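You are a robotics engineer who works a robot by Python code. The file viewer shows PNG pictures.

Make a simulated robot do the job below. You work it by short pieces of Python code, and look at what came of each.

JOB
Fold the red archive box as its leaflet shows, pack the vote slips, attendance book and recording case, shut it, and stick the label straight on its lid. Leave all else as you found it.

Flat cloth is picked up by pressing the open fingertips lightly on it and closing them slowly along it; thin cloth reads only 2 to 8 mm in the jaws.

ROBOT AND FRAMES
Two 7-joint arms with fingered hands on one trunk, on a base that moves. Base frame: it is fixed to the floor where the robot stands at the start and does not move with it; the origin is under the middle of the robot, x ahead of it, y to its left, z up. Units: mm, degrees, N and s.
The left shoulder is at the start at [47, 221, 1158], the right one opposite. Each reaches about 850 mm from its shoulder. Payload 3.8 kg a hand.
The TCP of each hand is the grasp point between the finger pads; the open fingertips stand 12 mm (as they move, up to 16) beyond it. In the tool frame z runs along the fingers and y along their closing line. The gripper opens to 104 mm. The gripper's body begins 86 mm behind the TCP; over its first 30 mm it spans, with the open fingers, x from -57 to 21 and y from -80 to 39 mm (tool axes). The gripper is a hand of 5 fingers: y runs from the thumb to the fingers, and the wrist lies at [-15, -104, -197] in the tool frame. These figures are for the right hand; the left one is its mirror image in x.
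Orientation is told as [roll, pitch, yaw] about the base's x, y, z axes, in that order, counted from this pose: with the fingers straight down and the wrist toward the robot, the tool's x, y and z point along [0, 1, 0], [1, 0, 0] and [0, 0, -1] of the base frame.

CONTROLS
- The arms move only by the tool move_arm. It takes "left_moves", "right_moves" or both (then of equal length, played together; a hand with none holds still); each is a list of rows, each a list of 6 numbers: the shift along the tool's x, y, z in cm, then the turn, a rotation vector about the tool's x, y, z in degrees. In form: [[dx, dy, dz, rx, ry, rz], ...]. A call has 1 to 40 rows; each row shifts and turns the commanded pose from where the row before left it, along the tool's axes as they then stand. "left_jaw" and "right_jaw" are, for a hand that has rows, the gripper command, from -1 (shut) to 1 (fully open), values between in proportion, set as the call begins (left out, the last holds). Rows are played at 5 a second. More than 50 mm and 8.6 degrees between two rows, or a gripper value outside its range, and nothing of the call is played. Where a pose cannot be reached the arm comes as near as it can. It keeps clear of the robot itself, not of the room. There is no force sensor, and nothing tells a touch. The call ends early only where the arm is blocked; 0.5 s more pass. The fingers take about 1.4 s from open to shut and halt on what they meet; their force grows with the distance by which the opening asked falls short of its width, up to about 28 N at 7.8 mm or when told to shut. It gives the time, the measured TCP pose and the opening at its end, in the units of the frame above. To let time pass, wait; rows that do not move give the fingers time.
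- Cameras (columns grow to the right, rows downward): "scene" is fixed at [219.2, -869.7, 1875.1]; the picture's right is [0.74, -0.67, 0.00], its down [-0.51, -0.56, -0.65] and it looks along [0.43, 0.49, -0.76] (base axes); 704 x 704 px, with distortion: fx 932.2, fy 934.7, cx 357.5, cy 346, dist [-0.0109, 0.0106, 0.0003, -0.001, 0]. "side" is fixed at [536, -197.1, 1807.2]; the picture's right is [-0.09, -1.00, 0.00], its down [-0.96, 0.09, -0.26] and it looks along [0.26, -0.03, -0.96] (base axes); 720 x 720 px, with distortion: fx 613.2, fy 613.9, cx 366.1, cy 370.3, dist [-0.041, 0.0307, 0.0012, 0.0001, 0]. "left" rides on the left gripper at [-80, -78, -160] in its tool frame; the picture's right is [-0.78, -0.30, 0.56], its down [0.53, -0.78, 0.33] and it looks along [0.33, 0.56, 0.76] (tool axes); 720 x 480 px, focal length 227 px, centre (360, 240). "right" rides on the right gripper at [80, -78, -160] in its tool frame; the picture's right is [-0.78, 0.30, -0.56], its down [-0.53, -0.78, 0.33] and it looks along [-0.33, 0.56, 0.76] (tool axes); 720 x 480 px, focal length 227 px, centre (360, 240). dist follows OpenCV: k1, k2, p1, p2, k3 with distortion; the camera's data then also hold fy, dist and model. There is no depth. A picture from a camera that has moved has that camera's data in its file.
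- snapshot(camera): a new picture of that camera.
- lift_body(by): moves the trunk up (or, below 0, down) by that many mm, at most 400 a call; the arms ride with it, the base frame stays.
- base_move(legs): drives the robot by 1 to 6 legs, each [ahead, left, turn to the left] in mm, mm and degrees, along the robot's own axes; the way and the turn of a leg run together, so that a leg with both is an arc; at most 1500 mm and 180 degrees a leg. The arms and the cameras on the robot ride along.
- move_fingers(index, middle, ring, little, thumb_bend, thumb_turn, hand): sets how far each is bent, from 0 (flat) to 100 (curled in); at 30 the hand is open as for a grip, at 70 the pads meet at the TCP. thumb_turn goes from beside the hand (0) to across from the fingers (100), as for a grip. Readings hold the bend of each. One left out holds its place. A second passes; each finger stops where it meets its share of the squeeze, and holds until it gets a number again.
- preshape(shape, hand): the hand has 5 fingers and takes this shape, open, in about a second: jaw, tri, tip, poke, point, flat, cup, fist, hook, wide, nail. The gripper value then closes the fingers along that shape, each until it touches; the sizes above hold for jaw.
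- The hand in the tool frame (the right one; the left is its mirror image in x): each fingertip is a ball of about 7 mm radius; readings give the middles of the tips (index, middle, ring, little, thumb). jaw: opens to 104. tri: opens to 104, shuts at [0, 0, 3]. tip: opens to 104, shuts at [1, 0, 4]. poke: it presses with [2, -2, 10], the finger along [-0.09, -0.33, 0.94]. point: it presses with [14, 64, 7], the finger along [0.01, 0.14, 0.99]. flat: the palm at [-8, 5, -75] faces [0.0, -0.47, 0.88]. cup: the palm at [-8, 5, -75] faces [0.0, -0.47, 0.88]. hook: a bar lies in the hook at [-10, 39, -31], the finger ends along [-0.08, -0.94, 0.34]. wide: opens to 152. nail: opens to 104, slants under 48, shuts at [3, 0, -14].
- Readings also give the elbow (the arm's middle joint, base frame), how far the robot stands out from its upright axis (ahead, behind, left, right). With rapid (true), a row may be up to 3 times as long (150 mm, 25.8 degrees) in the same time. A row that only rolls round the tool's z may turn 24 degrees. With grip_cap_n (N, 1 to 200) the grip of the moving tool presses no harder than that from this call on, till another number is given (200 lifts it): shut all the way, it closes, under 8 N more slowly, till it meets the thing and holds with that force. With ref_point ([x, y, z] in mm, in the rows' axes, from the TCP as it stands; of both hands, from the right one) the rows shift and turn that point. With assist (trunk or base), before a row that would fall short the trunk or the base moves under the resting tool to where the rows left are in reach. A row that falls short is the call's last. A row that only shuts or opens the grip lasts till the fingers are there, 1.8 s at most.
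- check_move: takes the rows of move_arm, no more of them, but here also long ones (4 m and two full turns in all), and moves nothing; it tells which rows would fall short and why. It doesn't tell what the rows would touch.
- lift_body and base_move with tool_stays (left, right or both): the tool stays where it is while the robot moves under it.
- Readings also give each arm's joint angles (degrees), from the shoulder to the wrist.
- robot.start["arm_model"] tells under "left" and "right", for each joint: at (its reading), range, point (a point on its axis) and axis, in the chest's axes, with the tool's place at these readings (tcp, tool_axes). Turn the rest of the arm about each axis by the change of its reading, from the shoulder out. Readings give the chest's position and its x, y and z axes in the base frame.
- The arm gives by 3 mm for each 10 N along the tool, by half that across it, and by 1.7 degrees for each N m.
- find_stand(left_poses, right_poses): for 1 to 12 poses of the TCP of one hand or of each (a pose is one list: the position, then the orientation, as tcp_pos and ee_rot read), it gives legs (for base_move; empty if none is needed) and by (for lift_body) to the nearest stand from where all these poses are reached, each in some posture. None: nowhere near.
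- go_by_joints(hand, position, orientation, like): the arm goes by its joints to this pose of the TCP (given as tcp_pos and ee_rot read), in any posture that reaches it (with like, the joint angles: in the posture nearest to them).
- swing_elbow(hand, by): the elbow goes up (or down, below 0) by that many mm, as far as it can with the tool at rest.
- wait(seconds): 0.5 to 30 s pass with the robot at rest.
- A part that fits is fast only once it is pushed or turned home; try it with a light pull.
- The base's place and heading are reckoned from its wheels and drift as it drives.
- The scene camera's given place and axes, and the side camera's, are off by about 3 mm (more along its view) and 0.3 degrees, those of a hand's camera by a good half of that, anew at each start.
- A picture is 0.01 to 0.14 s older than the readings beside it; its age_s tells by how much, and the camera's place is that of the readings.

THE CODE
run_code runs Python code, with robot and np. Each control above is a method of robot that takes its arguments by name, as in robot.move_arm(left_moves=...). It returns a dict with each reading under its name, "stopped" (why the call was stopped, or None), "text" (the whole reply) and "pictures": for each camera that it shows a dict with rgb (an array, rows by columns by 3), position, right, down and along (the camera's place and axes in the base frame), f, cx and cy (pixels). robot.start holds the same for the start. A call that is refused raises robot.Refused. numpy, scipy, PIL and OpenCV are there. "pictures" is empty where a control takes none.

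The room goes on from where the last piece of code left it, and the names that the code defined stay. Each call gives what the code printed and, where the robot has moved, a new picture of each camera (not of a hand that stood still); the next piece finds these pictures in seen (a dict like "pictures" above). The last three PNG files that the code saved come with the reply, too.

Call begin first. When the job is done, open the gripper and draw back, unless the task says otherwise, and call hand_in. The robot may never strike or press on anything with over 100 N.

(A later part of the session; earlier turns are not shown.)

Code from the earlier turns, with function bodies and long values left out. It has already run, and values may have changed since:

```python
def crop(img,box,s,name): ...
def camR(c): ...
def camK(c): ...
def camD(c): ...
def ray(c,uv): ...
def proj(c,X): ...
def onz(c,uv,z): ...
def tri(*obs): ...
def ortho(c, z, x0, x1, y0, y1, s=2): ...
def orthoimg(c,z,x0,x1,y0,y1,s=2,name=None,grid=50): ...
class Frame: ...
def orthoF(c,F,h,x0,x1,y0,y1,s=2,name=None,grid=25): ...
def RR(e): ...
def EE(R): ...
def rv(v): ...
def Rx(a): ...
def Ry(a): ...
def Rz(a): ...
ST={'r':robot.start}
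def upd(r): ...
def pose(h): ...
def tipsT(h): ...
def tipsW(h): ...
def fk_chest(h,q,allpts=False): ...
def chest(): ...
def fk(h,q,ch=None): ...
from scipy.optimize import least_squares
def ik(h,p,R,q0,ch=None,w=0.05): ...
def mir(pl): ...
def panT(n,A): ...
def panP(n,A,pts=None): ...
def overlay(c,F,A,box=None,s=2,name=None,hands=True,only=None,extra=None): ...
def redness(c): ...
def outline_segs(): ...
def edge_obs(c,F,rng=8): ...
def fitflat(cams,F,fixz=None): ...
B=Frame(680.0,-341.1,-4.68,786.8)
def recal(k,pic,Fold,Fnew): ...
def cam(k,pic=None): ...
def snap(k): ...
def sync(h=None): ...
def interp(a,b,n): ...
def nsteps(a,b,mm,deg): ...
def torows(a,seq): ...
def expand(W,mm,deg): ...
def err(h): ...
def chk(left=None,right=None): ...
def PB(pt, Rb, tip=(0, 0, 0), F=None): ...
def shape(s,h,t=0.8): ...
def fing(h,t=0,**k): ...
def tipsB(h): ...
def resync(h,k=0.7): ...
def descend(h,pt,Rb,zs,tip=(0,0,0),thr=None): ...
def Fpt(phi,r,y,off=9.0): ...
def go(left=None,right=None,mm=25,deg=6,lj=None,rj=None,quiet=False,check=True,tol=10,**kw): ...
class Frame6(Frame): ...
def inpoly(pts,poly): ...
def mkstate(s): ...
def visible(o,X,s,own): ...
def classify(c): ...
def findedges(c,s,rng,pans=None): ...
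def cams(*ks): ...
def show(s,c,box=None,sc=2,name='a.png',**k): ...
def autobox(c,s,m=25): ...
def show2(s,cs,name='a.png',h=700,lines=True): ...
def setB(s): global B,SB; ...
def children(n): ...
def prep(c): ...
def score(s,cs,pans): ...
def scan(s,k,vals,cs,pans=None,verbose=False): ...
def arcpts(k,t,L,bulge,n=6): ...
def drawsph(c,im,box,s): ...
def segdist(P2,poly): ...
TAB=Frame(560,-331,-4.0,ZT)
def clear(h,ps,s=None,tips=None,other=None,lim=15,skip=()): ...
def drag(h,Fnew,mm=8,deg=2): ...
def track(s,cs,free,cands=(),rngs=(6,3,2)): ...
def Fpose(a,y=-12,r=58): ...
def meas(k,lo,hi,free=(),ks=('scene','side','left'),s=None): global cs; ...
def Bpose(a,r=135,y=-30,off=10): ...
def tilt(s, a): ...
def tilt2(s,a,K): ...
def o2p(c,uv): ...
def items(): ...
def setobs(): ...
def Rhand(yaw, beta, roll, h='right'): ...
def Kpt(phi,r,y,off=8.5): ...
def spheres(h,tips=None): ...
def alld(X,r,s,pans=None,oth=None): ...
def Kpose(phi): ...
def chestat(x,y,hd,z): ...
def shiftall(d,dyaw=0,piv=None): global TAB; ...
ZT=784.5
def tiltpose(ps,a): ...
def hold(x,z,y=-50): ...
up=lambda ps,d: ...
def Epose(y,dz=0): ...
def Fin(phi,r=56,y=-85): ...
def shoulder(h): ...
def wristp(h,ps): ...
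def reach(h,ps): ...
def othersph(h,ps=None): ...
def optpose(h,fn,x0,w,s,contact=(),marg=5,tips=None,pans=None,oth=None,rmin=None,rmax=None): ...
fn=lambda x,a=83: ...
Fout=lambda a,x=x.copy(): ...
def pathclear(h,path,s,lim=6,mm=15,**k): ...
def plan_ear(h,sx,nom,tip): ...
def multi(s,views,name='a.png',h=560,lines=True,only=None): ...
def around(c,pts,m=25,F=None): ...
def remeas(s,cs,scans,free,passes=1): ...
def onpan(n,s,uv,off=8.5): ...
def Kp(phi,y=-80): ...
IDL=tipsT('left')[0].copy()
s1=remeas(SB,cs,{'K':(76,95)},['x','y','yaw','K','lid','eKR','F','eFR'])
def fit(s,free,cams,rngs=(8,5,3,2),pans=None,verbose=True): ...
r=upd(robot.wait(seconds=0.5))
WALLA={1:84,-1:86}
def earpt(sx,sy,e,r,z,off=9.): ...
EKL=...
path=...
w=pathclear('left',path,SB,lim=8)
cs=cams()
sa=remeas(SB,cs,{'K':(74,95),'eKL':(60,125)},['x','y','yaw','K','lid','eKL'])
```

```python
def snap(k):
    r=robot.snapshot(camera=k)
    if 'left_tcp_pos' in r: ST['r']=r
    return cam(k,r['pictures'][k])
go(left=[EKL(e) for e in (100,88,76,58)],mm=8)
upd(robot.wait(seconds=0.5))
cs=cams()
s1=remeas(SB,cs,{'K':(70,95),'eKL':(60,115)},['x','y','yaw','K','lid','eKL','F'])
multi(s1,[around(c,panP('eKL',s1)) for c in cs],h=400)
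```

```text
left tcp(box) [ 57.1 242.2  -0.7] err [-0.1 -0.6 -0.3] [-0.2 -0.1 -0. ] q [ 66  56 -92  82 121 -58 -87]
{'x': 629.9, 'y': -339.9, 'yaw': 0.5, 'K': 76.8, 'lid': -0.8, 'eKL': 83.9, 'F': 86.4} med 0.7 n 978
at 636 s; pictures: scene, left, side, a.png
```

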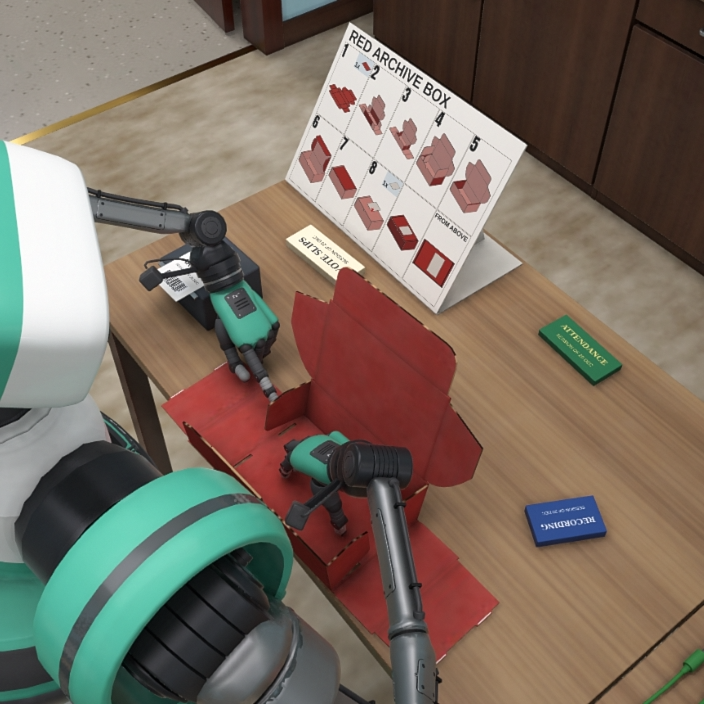

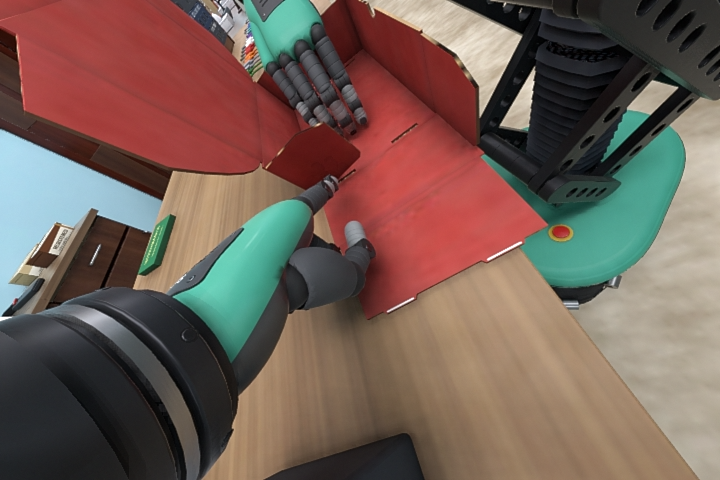

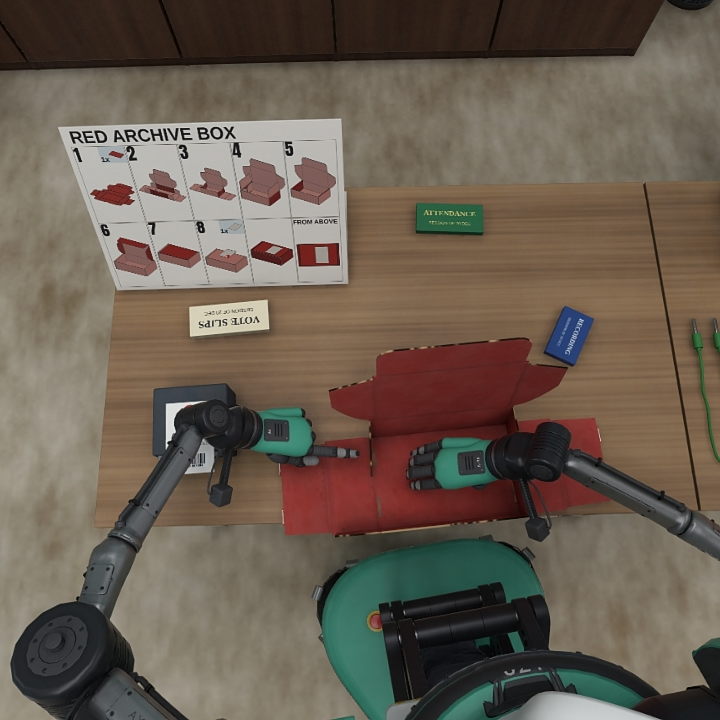

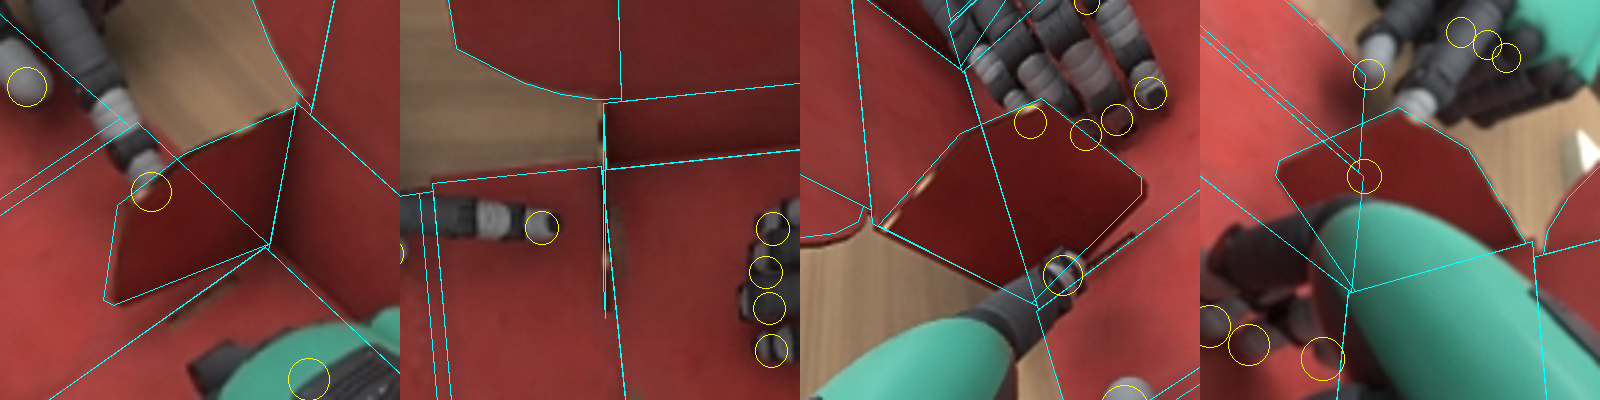

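```python
setB(dict(s1,F=83)); WALLA[1]=80
go(left=[EKL(e) for e in (76,88,100,112)],mm=6)
upd(robot.wait(seconds=14))
go(left=[EKL(e) for e in (100,88,76,58)],mm=8)
upd(robot.wait(seconds=0.5))
cs=cams()
s1=remeas(SB,cs,{'K':(70,95),'eKL':(70,115)},['x','y','yaw','K','lid','eKL','F'])
setB(s1); WALLA[-1]=85
EFL=plan_ear('left',-1,{-20:(60,20,-10,50,30),0:(60,22,-10,50,30),40:(60,26,-10,46,28),80:(70,27,-5,44,26),115:(74,27,-5,44,25)},IDL)
```

```text
left tcp(box) [ 44.2 205.2   2.2] err [-0.8  0.7 -0.3] [ 0.   0.  -0.2] q [ 65  59 -94  94 114 -47 -78]
left tcp(box) [ 58.6 243.6   0. ] err [-0.7  0.7 -1.6] [-0.3  0.2 -0.1] q [ 66  55 -93  82 122 -58 -87]
{'x': 629.4, 'y': -339.5, 'yaw': 0.3, 'K': 76.8, 'lid': -0.5, 'eKL': 92.4, 'F': 86.7} med 0.72 n 952
-20 [ 60.  20. -10.  50.  30.] 334 {}
0 [ 60.  22. -10.  50.  30.] 336 {'eFL': ('tip0', 2.0)}
40 [ 60.  26. -10.  46.  28.] 336 {'eFL': ('tip0', 3.3)}
80 [70. 27. -5. 44. 26.] 367 {'eFL': ('tip0', 3.4)}
115 [74. 27. -5. 44. 25.] 372 {'eFL': ('tip0', 2.9)}
at 661 s; pictures: scene, side
```

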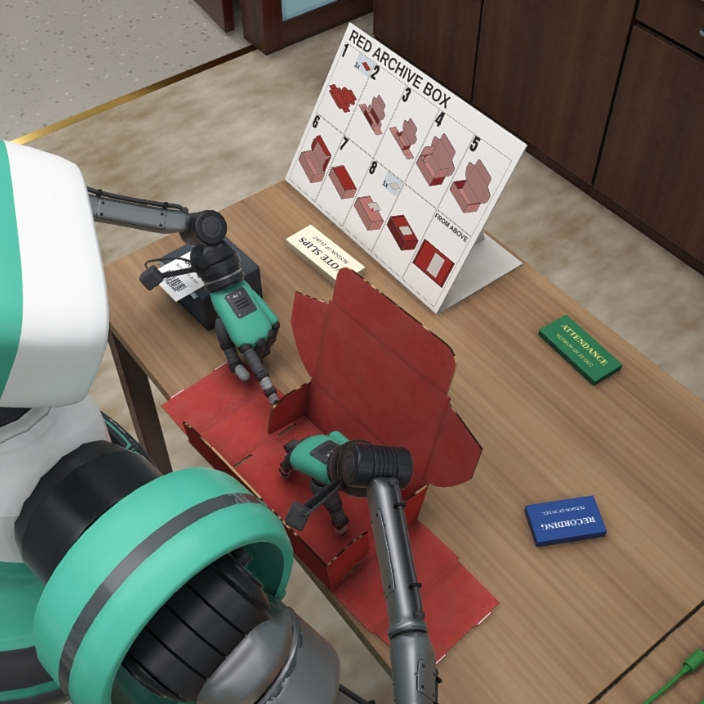

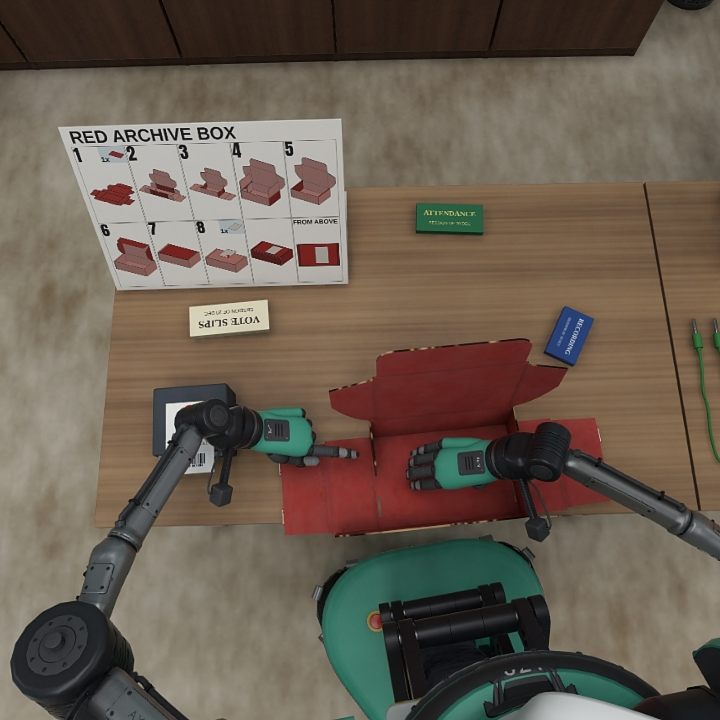

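```python
def KpL(phi,y=85): return PB(onpan('K',{'K':phi},(74.5+56,y)),Rhand(-100,22,15,'left'),IDL)
path=[PB([85,165,45],Rhand(-96,25,12,'left'),IDL),PB([116,150,52],Rhand(-100,22,15,'left'),IDL),KpL(64)]
w=pathclear('left',path,SB,lim=5); assert not w
go(left=path,mm=15)
go(left=[KpL(a) for a in (75,82,88,92)],mm=5)
upd(robot.wait(seconds=20))
go(left=[KpL(a) for a in (84,72)],mm=6)
cs=cams()
s1=remeas(SB,cs,{'K':(76,95)},['x','y','yaw','K','lid','F','eKL'])
setB(s1)
path=[PB([104,150,50],Rhand(-98,23,12,'left'),IDL),PB([40,195,55],Rhand(-88,27,0,'left'),IDL),PB([-50,215,55],Rhand(-72,24,-5,'left'),IDL),PB([-100,205,38],Rhand(-62,20,-10,'left'),IDL),EFL(-20)]
w=pathclear('left',path,SB,lim=5)
```

```text
path {} reach 526 602
left tcp(box) [118.3 181.2   7. ] err [ 1.1  1.9 -1.5] [-0.3 -0.1 -0.1] q [ 68  32 -91  52 128 -74 -88]
left tcp(box) [ 91.7 180.8  16.4] err [ 0.1  1.4 -1.8] [-0.3 -0.   0.2] q [ 68  40 -90  65 126 -70 -84]
left tcp(box) [109.4 178.6  11.9] err [-1.  -0.7 -0.7] [-0.4 -0.  -0. ] q [ 68  35 -90  57 126 -73 -86]
{'x': 631.5, 'y': -340.1, 'yaw': 0.7, 'K': 90.5, 'lid': -3.3, 'F': 85.0, 'eKL': 89.4} med 0.76 n 909
path {} reach 332 579
at 693 s; pictures: scene, left, side
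```

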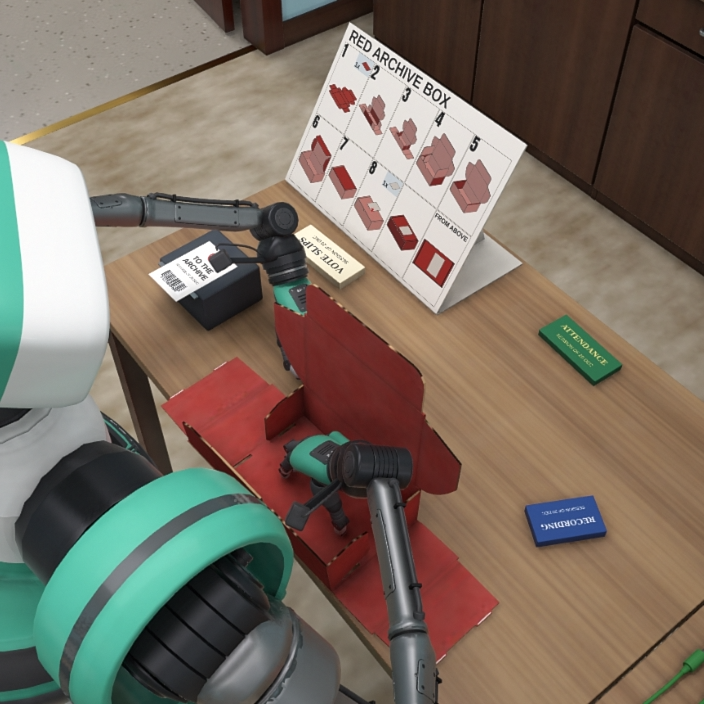

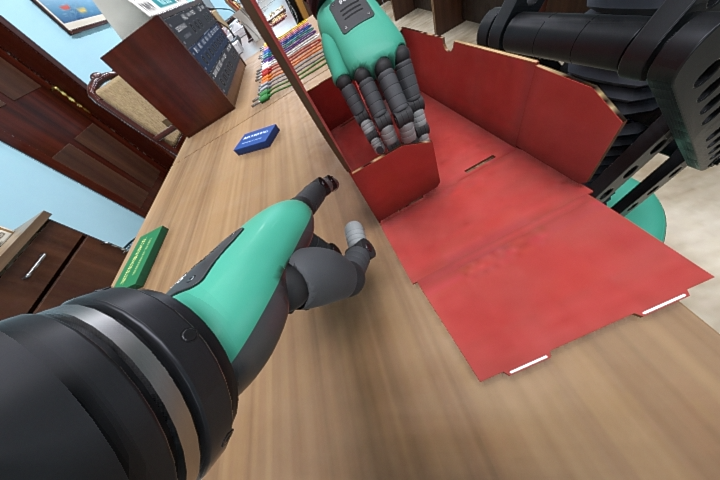

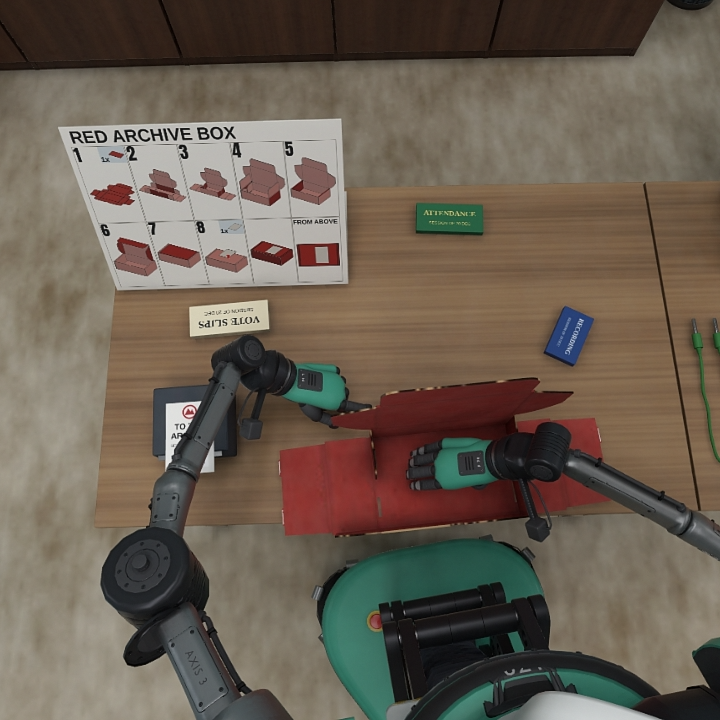

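```python
SB.update(K=88,lid=-1,eKL=91)
go(left=path,mm=20); resync('left')
go(left=[EFL(e) for e in range(-8,113,8)],mm=7)
upd(robot.wait(seconds=2))
print(tipsT('left')[0],err('right'))
cs=cams()
sa=remeas(SB,cs,{'F':(70,95),'eFL':(60,130)},['x','y','yaw','F','eFL'])
upd(robot.wait(seconds=8))
go(left=[EFL(e) for e in (100,88,76,58)],mm=8)
upd(robot.wait(seconds=0.5))
cs=cams()
s1=remeas(sa,cs,{'F':(70,95),'eFL':(60,115)},['x','y','yaw','K','eFL','F'])
multi(s1,[around(c,panP('eFL',s1)) for c in cs[1:]],h=450)
```

```text
left tcp(box) [-129.2  250.7  -11.1] err [-1.8 -0.  -1.2] [-0.2  0.2 -0.1] q [  59   93 -116  127  161   -4 -133]
left tcp(box) [-41.7 205.2   0.6] err [ 0.3  0.3 -0.5] [ 0.  -0.1  0.1] q [ 44  76 -81 118  88 -30 -53]
[ -8.6  94.3 -23. ] (array([-1. ,  2.9,  5.9]), array([ 1.3, -0.7,  0. ]))
{'x': 628.8, 'y': -339.5, 'yaw': 0.5, 'F': 88.2, 'eFL': 118.9} med 1.02 n 829
left tcp(box) [-66.  243.1   2. ] err [-0.9  0.5 -0.2] [-0.3  0.1 -0.2] q [ 39  85 -82 123  87 -19 -51]
{'x': 628.8, 'y': -339.7, 'yaw': 0.5, 'K': 88.0, 'eFL': 90.1, 'F': 87.0} med 0.86 n 916
at 727 s; pictures: scene, left, side, a.png
```

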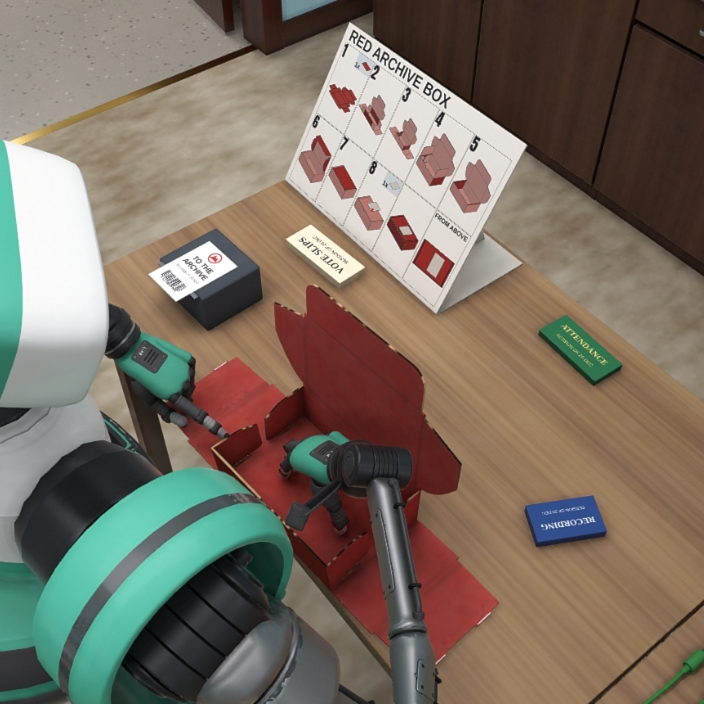

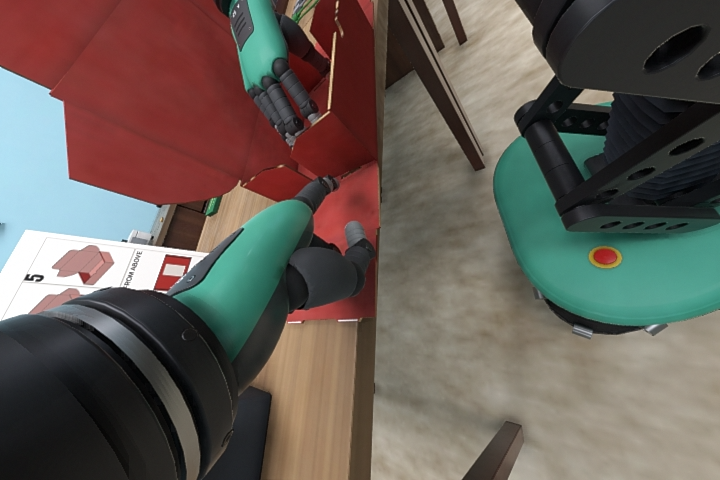

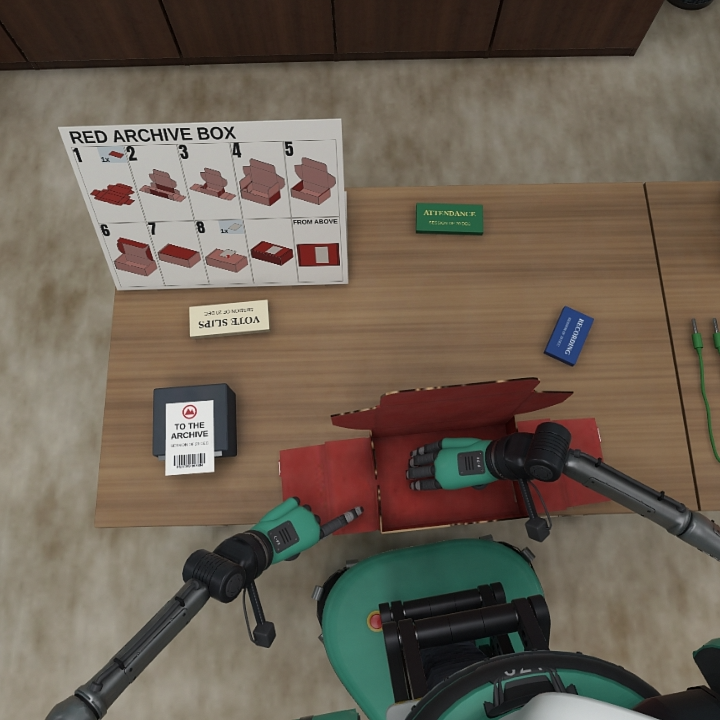

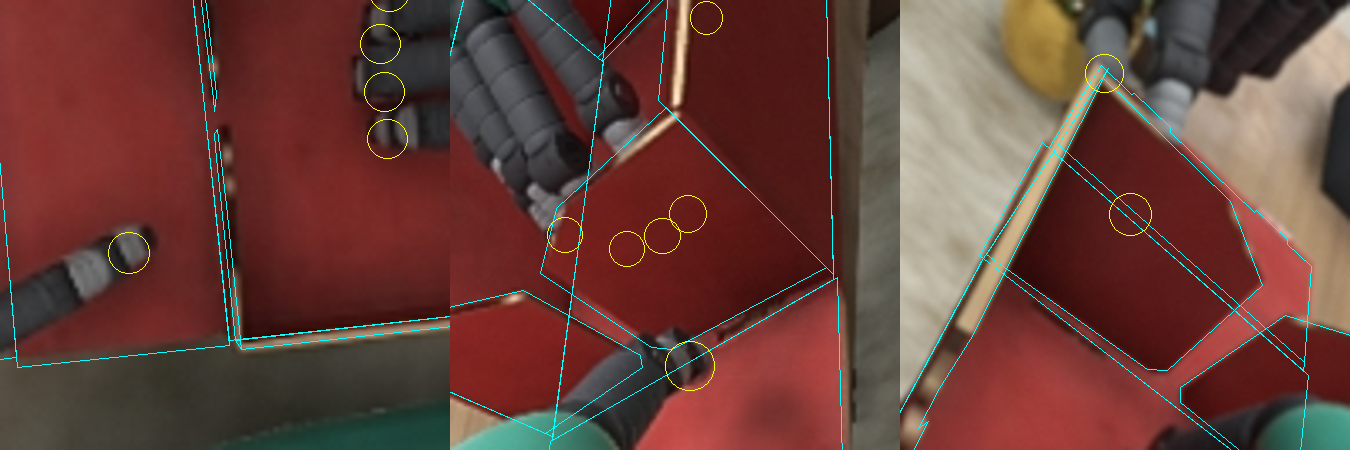

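```python
setB(dict(s1,eFL=92,F=85.5))
print('table edge at y=180:',B.l(TAB.w([0,TAB.l(B.w([-60,180,0]))[1],0])))
go(right=PB([-10,-8,22],Rz(87)),mm=8); resync('right')
print(clear('right',PB([-12,26,10],Rz(87)),SB,lim=15))
go(right=PB([-12,26,22],Rz(87)),mm=15); descend('right',[-12,26],Rz(87),[13,1.5])
SLX={-8:(25,4,0,-68,62),0:(25,4,0,-68,62),20:(30,4,0,-60,62),45:(45,6,0,-50,60),70:(60,12,0,-42,58),92:(66,18,0,-38,56)}
def Spose(h,S_,TB,tip,off=9):
    sy=1 if h=='left' else -1; n='SL' if sy>0 else 'SR'; ks=sorted(TB); x=[np.interp(S_,ks,[TB[k][i] for k in ks]) for i in range(5)]
    return PB(onpan(n,{n:S_},(x[3],sy*(117+x[4])),off),Rhand(-sy*x[0],x[1],x[2],h),tip)
for a in (-8,0,10,20,45,70,90): print(a,round(reach('left',Spose('left',a,SLX,IDL))),clear('left',Spose('left',a,SLX,IDL),dict(SB,SL=max(a,0)),lim=6))
path=[PB([-70,180,45],Rhand(-55,20,0,'left'),IDL),PB([-105,185,30],Rhand(-35,10,0,'left'),IDL),PB([-102,185,-18],Rhand(-25,4,0,'left'),IDL),Spose('left',-8,SLX,IDL)]
w=pathclear('left',path,SB,lim=5)
```

```text
table edge at y=180: [-53.6 179.5   0. ]
right tcp(box) [-10.   -6.8  21.8] err [-0.   1.2 -0.2] [ 0.1 -0.   0.1] q [ 23  37 -50 114  58 -63 -34]
{'table': ('tip1', -0.8), 'base': ('tip1', -1.6), 'eKL': ('f1', 13.0), 'eFL': ('f1', 13.1)}
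right tcp(box) [-11.7  24.2  22.6] err [ 0.3 -1.8  0.6] [ 0.1 -0.   0.1] q [ 24  32 -52 112  54 -64 -31]
13 [-1.5 -0.6  0.2] [10.6  9.3 13.1 31.8 12.5]
1.5 [-0.3 -0.3  5.6] [ 5.9  5.6  8.7 27.5  5. ]
-8 399 {}
0 391 {'SL': ('f0', 2.4), 'rL': ('f0', 5.7)}
10 385 {'table': ('tip0', 3.6), 'SL': ('f0', 2.4), 'rL': ('f0', 4.5)}
20 379 {'table': ('tip0', 4.5), 'SL': ('f0', 3.7), 'rL': ('f0', 4.9)}
45 376 {'SL': ('tip0', 3.8)}
70 374 {'SL': ('tip0', 3.0)}
90 362 {'eFL': ('tip0', 5.6), 'SL': ('tip0', 2.2)}
path {} reach 336 399
at 735 s; pictures: scene, right, side
```

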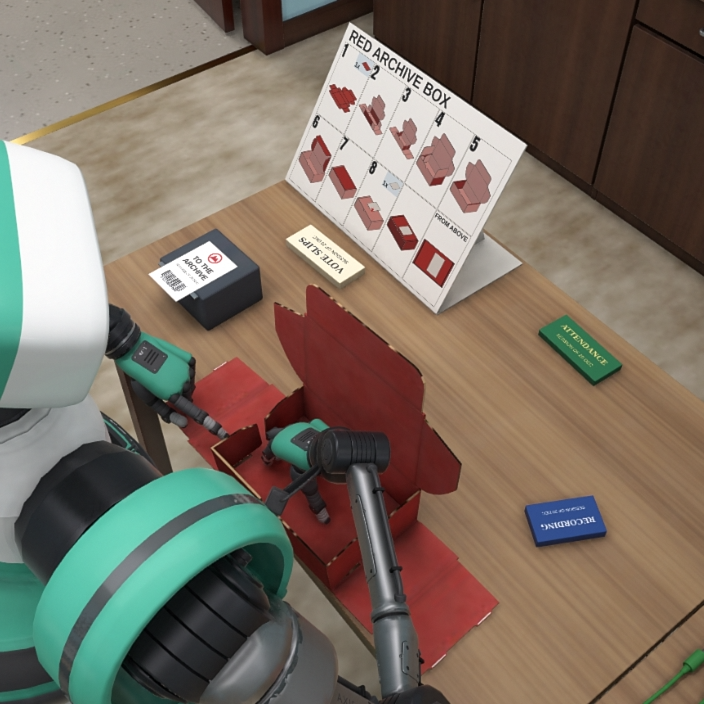

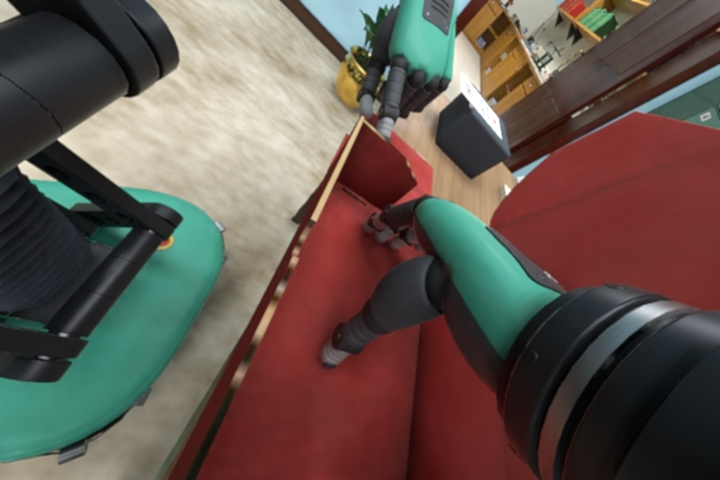

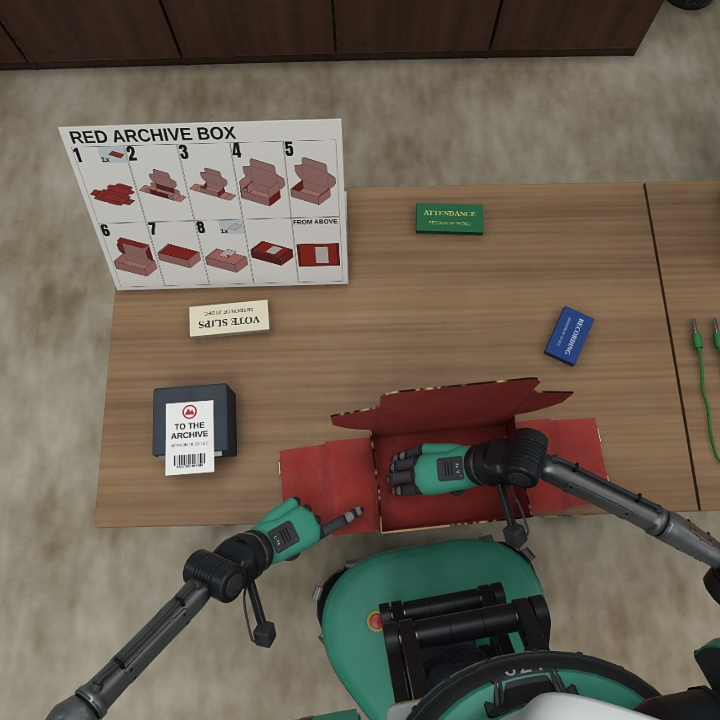

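```python
go(left=path,mm=15); resync('left')
SLX[10]=(27,4,0,-67,62); SLX[20]=(30,4,0,-63,62)
go(left=[Spose('left',a,SLX,IDL,8) for a in (0,10,20,28,36,45)],mm=6)
upd(robot.wait(seconds=0.5))
cs=cams(); print(tipsT('left')[0],err('right'))
s1=remeas(SB,cs,{'SL':(0,70)},['x','y','yaw','SL','IL'])
```

```text
left tcp(box) [-133.1  221.3  -81.2] err [ 0.6 -0.2  1. ] [-0.1  0.3 -0.1] q [ -51   15    7  112  105  -26 -103]
left tcp(box) [-99.2 232.8 -26.9] err [-1.1  2.  -1.8] [-0.  0. -0.] q [-46  37   8 117 101 -35 -86]
[-19.2  90.9 -19.9] (array([0.1, 1.4, 7. ]), array([ 1.2, -0.5,  0.2]))
{'x': 629.9, 'y': -338.9, 'yaw': 0.5, 'SL': 48.5, 'IL': -13.1} med 0.87 n 793
at 748 s; pictures: scene, right, left, side
```

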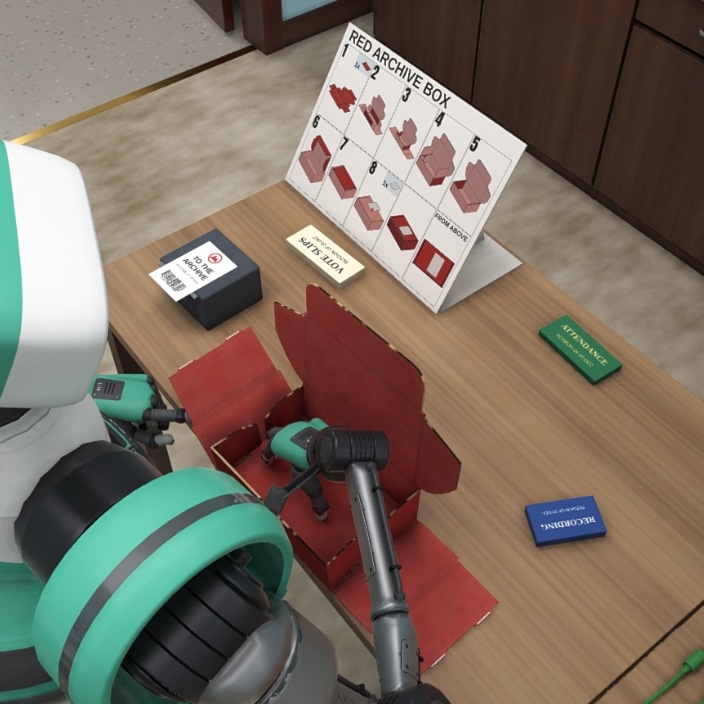

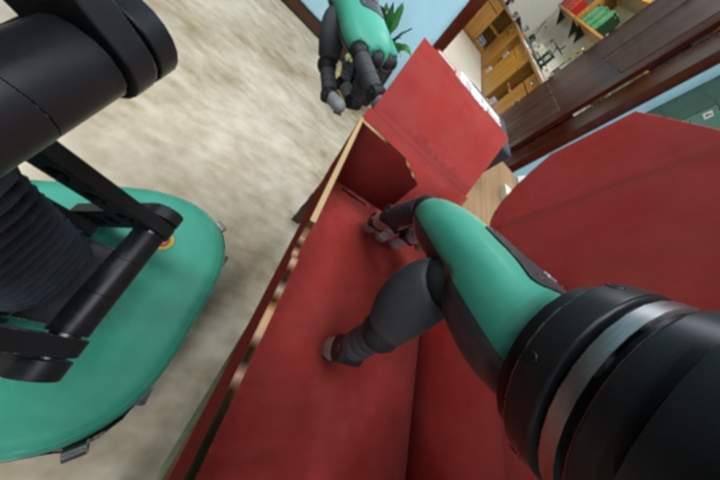

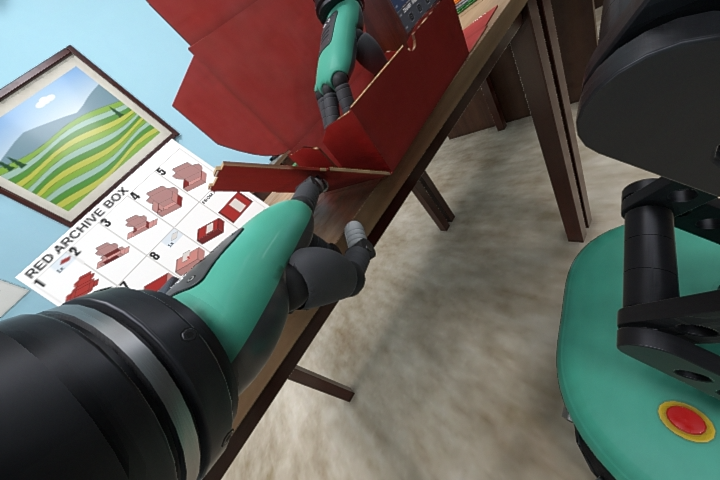

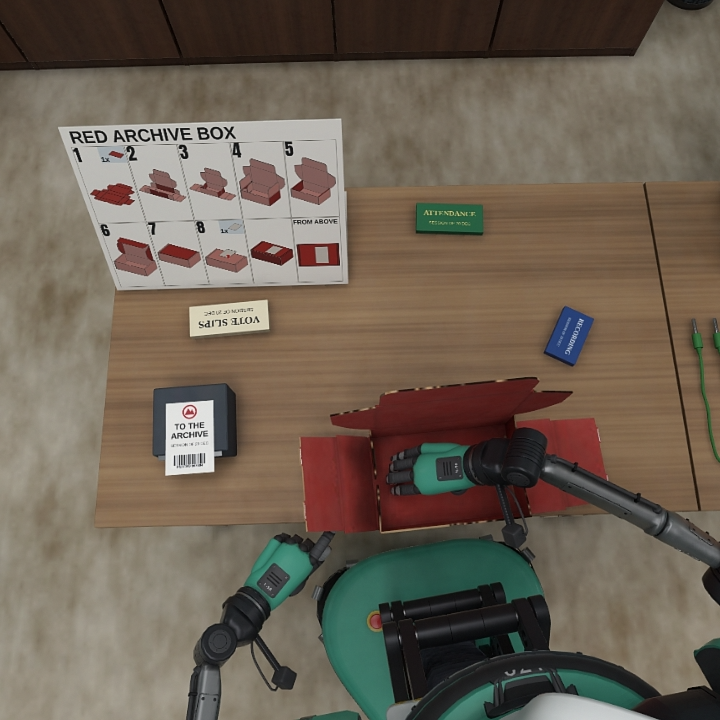

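```python
SLX[45]=(45,6,0,-50,60); SLX[70]=(62,12,0,-44,58); SLX[92]=(70,18,0,-40,56)
go(left=[Spose('left',a,SLX,IDL,8) for a in (52,60,68,76,83,88,91)],mm=6)
upd(robot.wait(seconds=1))
cs=cams(); print(tipsT('left')[0],tipsB('left')[0],err('right'))
s1=remeas(SB,cs,{'SL':(60,100)},['x','y','yaw','SL','IL'])
```

```text
left tcp(box) [-58.7 217.5   9.3] err [ 1.5  3.5 -2.7] [-0.  -0.3  0.3] q [-23  56  -5 118  90 -50 -68]
[-10.3  95.2 -23.8] [-36.4 130.2  50.6] (array([0.1, 1.9, 6.4]), array([ 1.5, -0.5,  0.2]))
{'x': 630.2, 'y': -338.7, 'yaw': 0.7, 'SL': 91.9, 'IL': -3.3} med 0.81 n 830
at 757 s; pictures: scene, left, side
```

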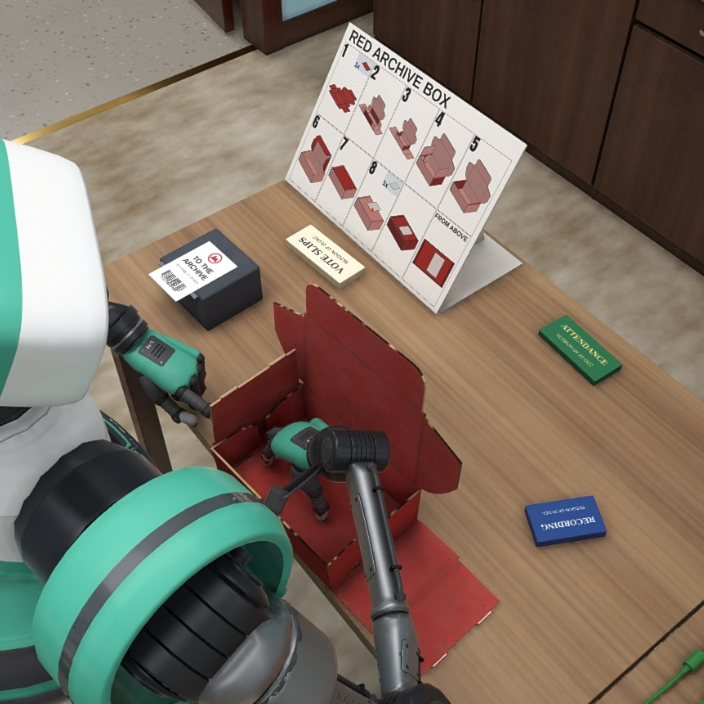

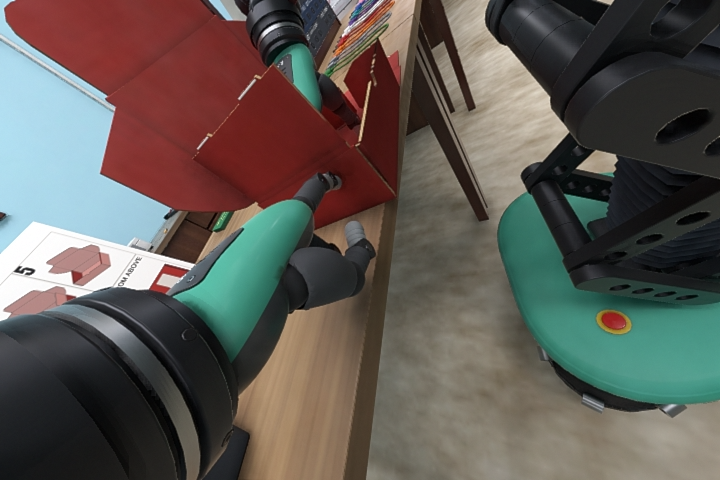

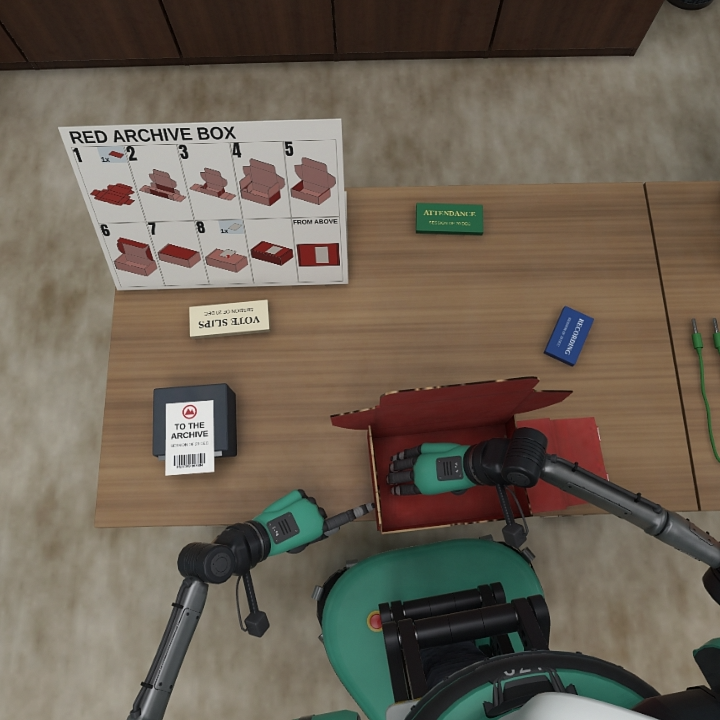

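```python
upd(robot.wait(seconds=30)); upd(robot.wait(seconds=15))
go(left=[Spose('left',a,SLX,IDL,8) for a in (83,76,68,58,48)],mm=8)
cs=cams()
s1=remeas(dict(s1,IL=0),cs,{'SL':(45,95)},['x','y','yaw','SL','F','K']); setB(s1)
path=[PB([-70,215,70],Rhand(-55,15,0,'left'),IDL),PB([-50,250,170],Rhand(-65,20,0,'left'),IDL)]
w=pathclear('left',path,SB,lim=5); assert not w
go(left=path,mm=20); resync('left'); shape('jaw','left',0.5)
go(right=PB([-12,26,22],Rz(87)),mm=8); resync('right')
path=[PB([-14,10,105],Rz(87)),PB([-30,-230,110],Rz(70))]
w=pathclear('right',path,SB,lim=5); assert not w
go(right=path,mm=25); shape('point','right',1.0); fing('right',t=0.5,index=0); IDX=tipsT('right')[0].copy()
path=[PB([-25,215,185],Rz(-75)),PB([-15,10,185],Rz(-85)),PB([-15,-10,100],Rz(-87)),PB([-20,-10,30],Rz(-87)),PB([-45,-10,26],Ry(18)@Rz(-87))]
w=pathclear('left',path,SB,lim=8)
for x in (-56,-60,-64): print(x,clear('left',PB([x,-10,26],Ry(18)@Rz(-87)),SB,lim=8))
```

```text
left tcp(box) [-96.4 231.5 -23.1] err [-0.9  0.6 -1.3] [ 0.  -0.5 -0. ] q [-45  39   8 117 101 -36 -85]
{'x': 629.1, 'y': -339.9, 'yaw': 0.9, 'SL': 68.0, 'F': 86.8, 'K': 87.8} med 0.98 n 794
path {} reach 345 368
left tcp(box) [-79.5 338.8 129.1] err [-1.5 -0.8 -0.4] [-0.1 -0.  -0.1] q [-47  54  41 123 105 -70 -69]
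right tcp(box) [-13.2  24.3  20.7] err [-1.2 -1.7 -1.3] [ 0.1 -0.1  0.3] q [ 24  32 -53 112  54 -64 -31]
path {} reach 301 392
right tcp(box) [ -31.7 -229.2  108.8] err [-1.7  0.8 -1.2] [ 0.1 -0.  -0.1] q [ -1 105 -29 133 112 -25 -50]
path {} reach 308 438
-56 {'F': ('tip4', 7.4)}
-60 {'F': ('tip4', 3.4)}
-64 {'F': ('tip4', -0.6)}
at 825 s; pictures: scene, right, left, side
```

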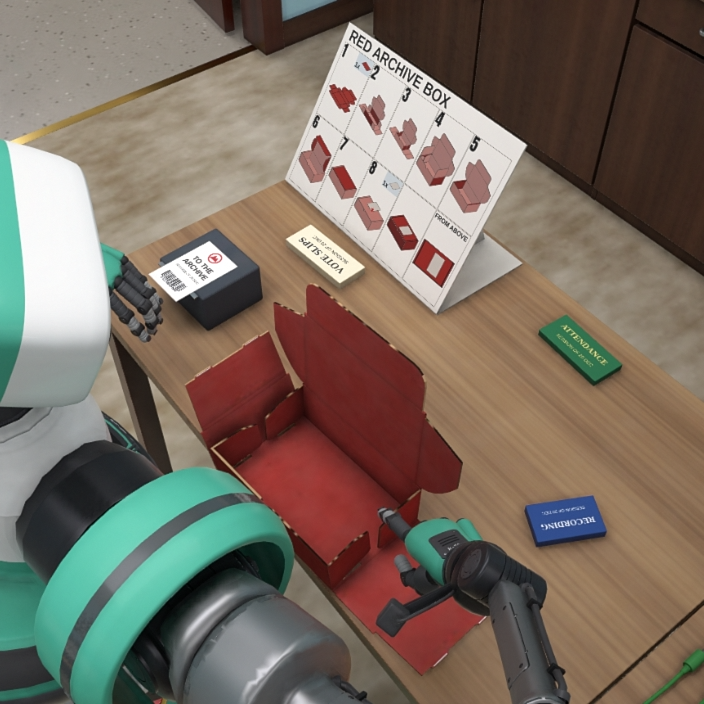

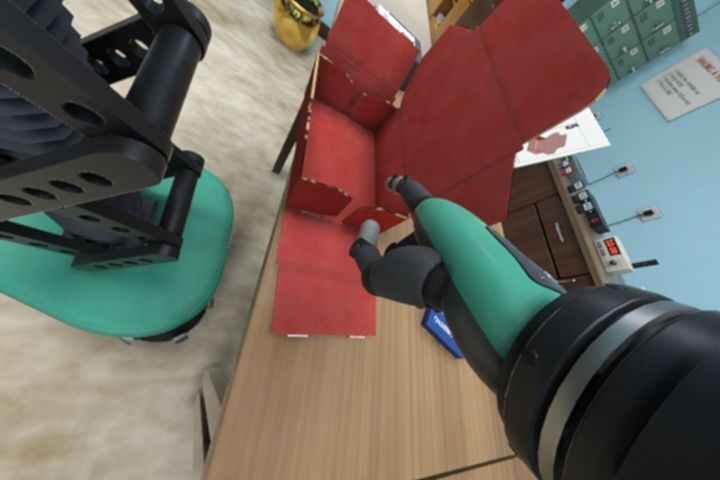

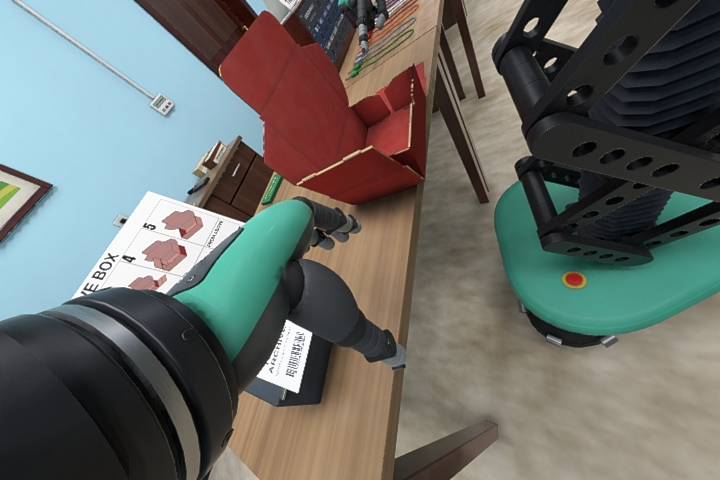

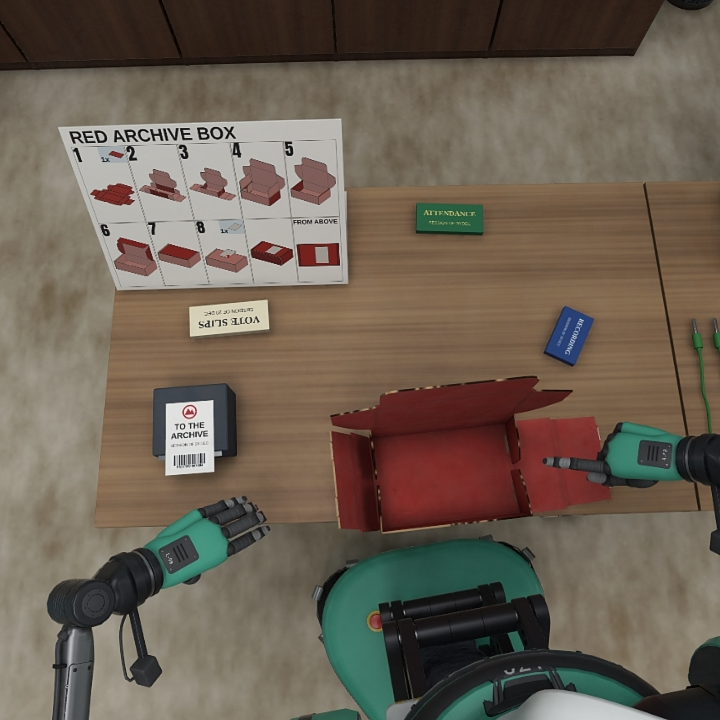

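```python
go(left=path,mm=25); resync('left')
go(left=PB([-62,-10,26],Ry(18)@Rz(-88)),mm=6)
Bt=Frame(618,-342,-5.5,ZT)
drag('left',Bt,mm=5,deg=1.5)
go(left=PB([-35,-18,28],Ry(8)@Rz(-88),F=Bt),mm=10)
cs=cams()
s1=track(dict(SB,x=618,y=-342,yaw=-5.5),cs,['x','y','yaw','F','K','SL'],[dict(x=618+dx,y=-342+dy,yaw=yw) for dx in (-3,2,7) for dy in (-5,0,5) for yw in (-5.5,-3.5,-1.5)])
```

```text
left tcp(box) [-42.5 -10.8  25.9] err [ 2.5 -0.8 -0.1] [ 0.1 -0.1 -0.1] q [ 30  26 -54 102  71 -76 -34]
left tcp(box) [-62.6  -9.   25. ] err [-0.6  1.  -1. ] [-0.   0.1  0.3] q [ 28  28 -54 105  71 -76 -33]
left tcp(box) [-74.5  -5.2  26.2] err [-0.6 -0.3  0.2] [-0.  -0.2  0.4] q [ 29  28 -55 106  73 -78 -38]
left tcp(box) [-48.9 -15.2  27.3] err [-0.9  0.7 -0.7] [ 0.  -0.1  0. ] q [ 30  28 -56 108  66 -74 -40]
{'x': 616.1, 'y': -337.7, 'yaw': -2.5, 'F': 85.8, 'K': 87.1, 'SL': 67.9} med 0.75 n 861
at 834 s; pictures: scene, left, side
```

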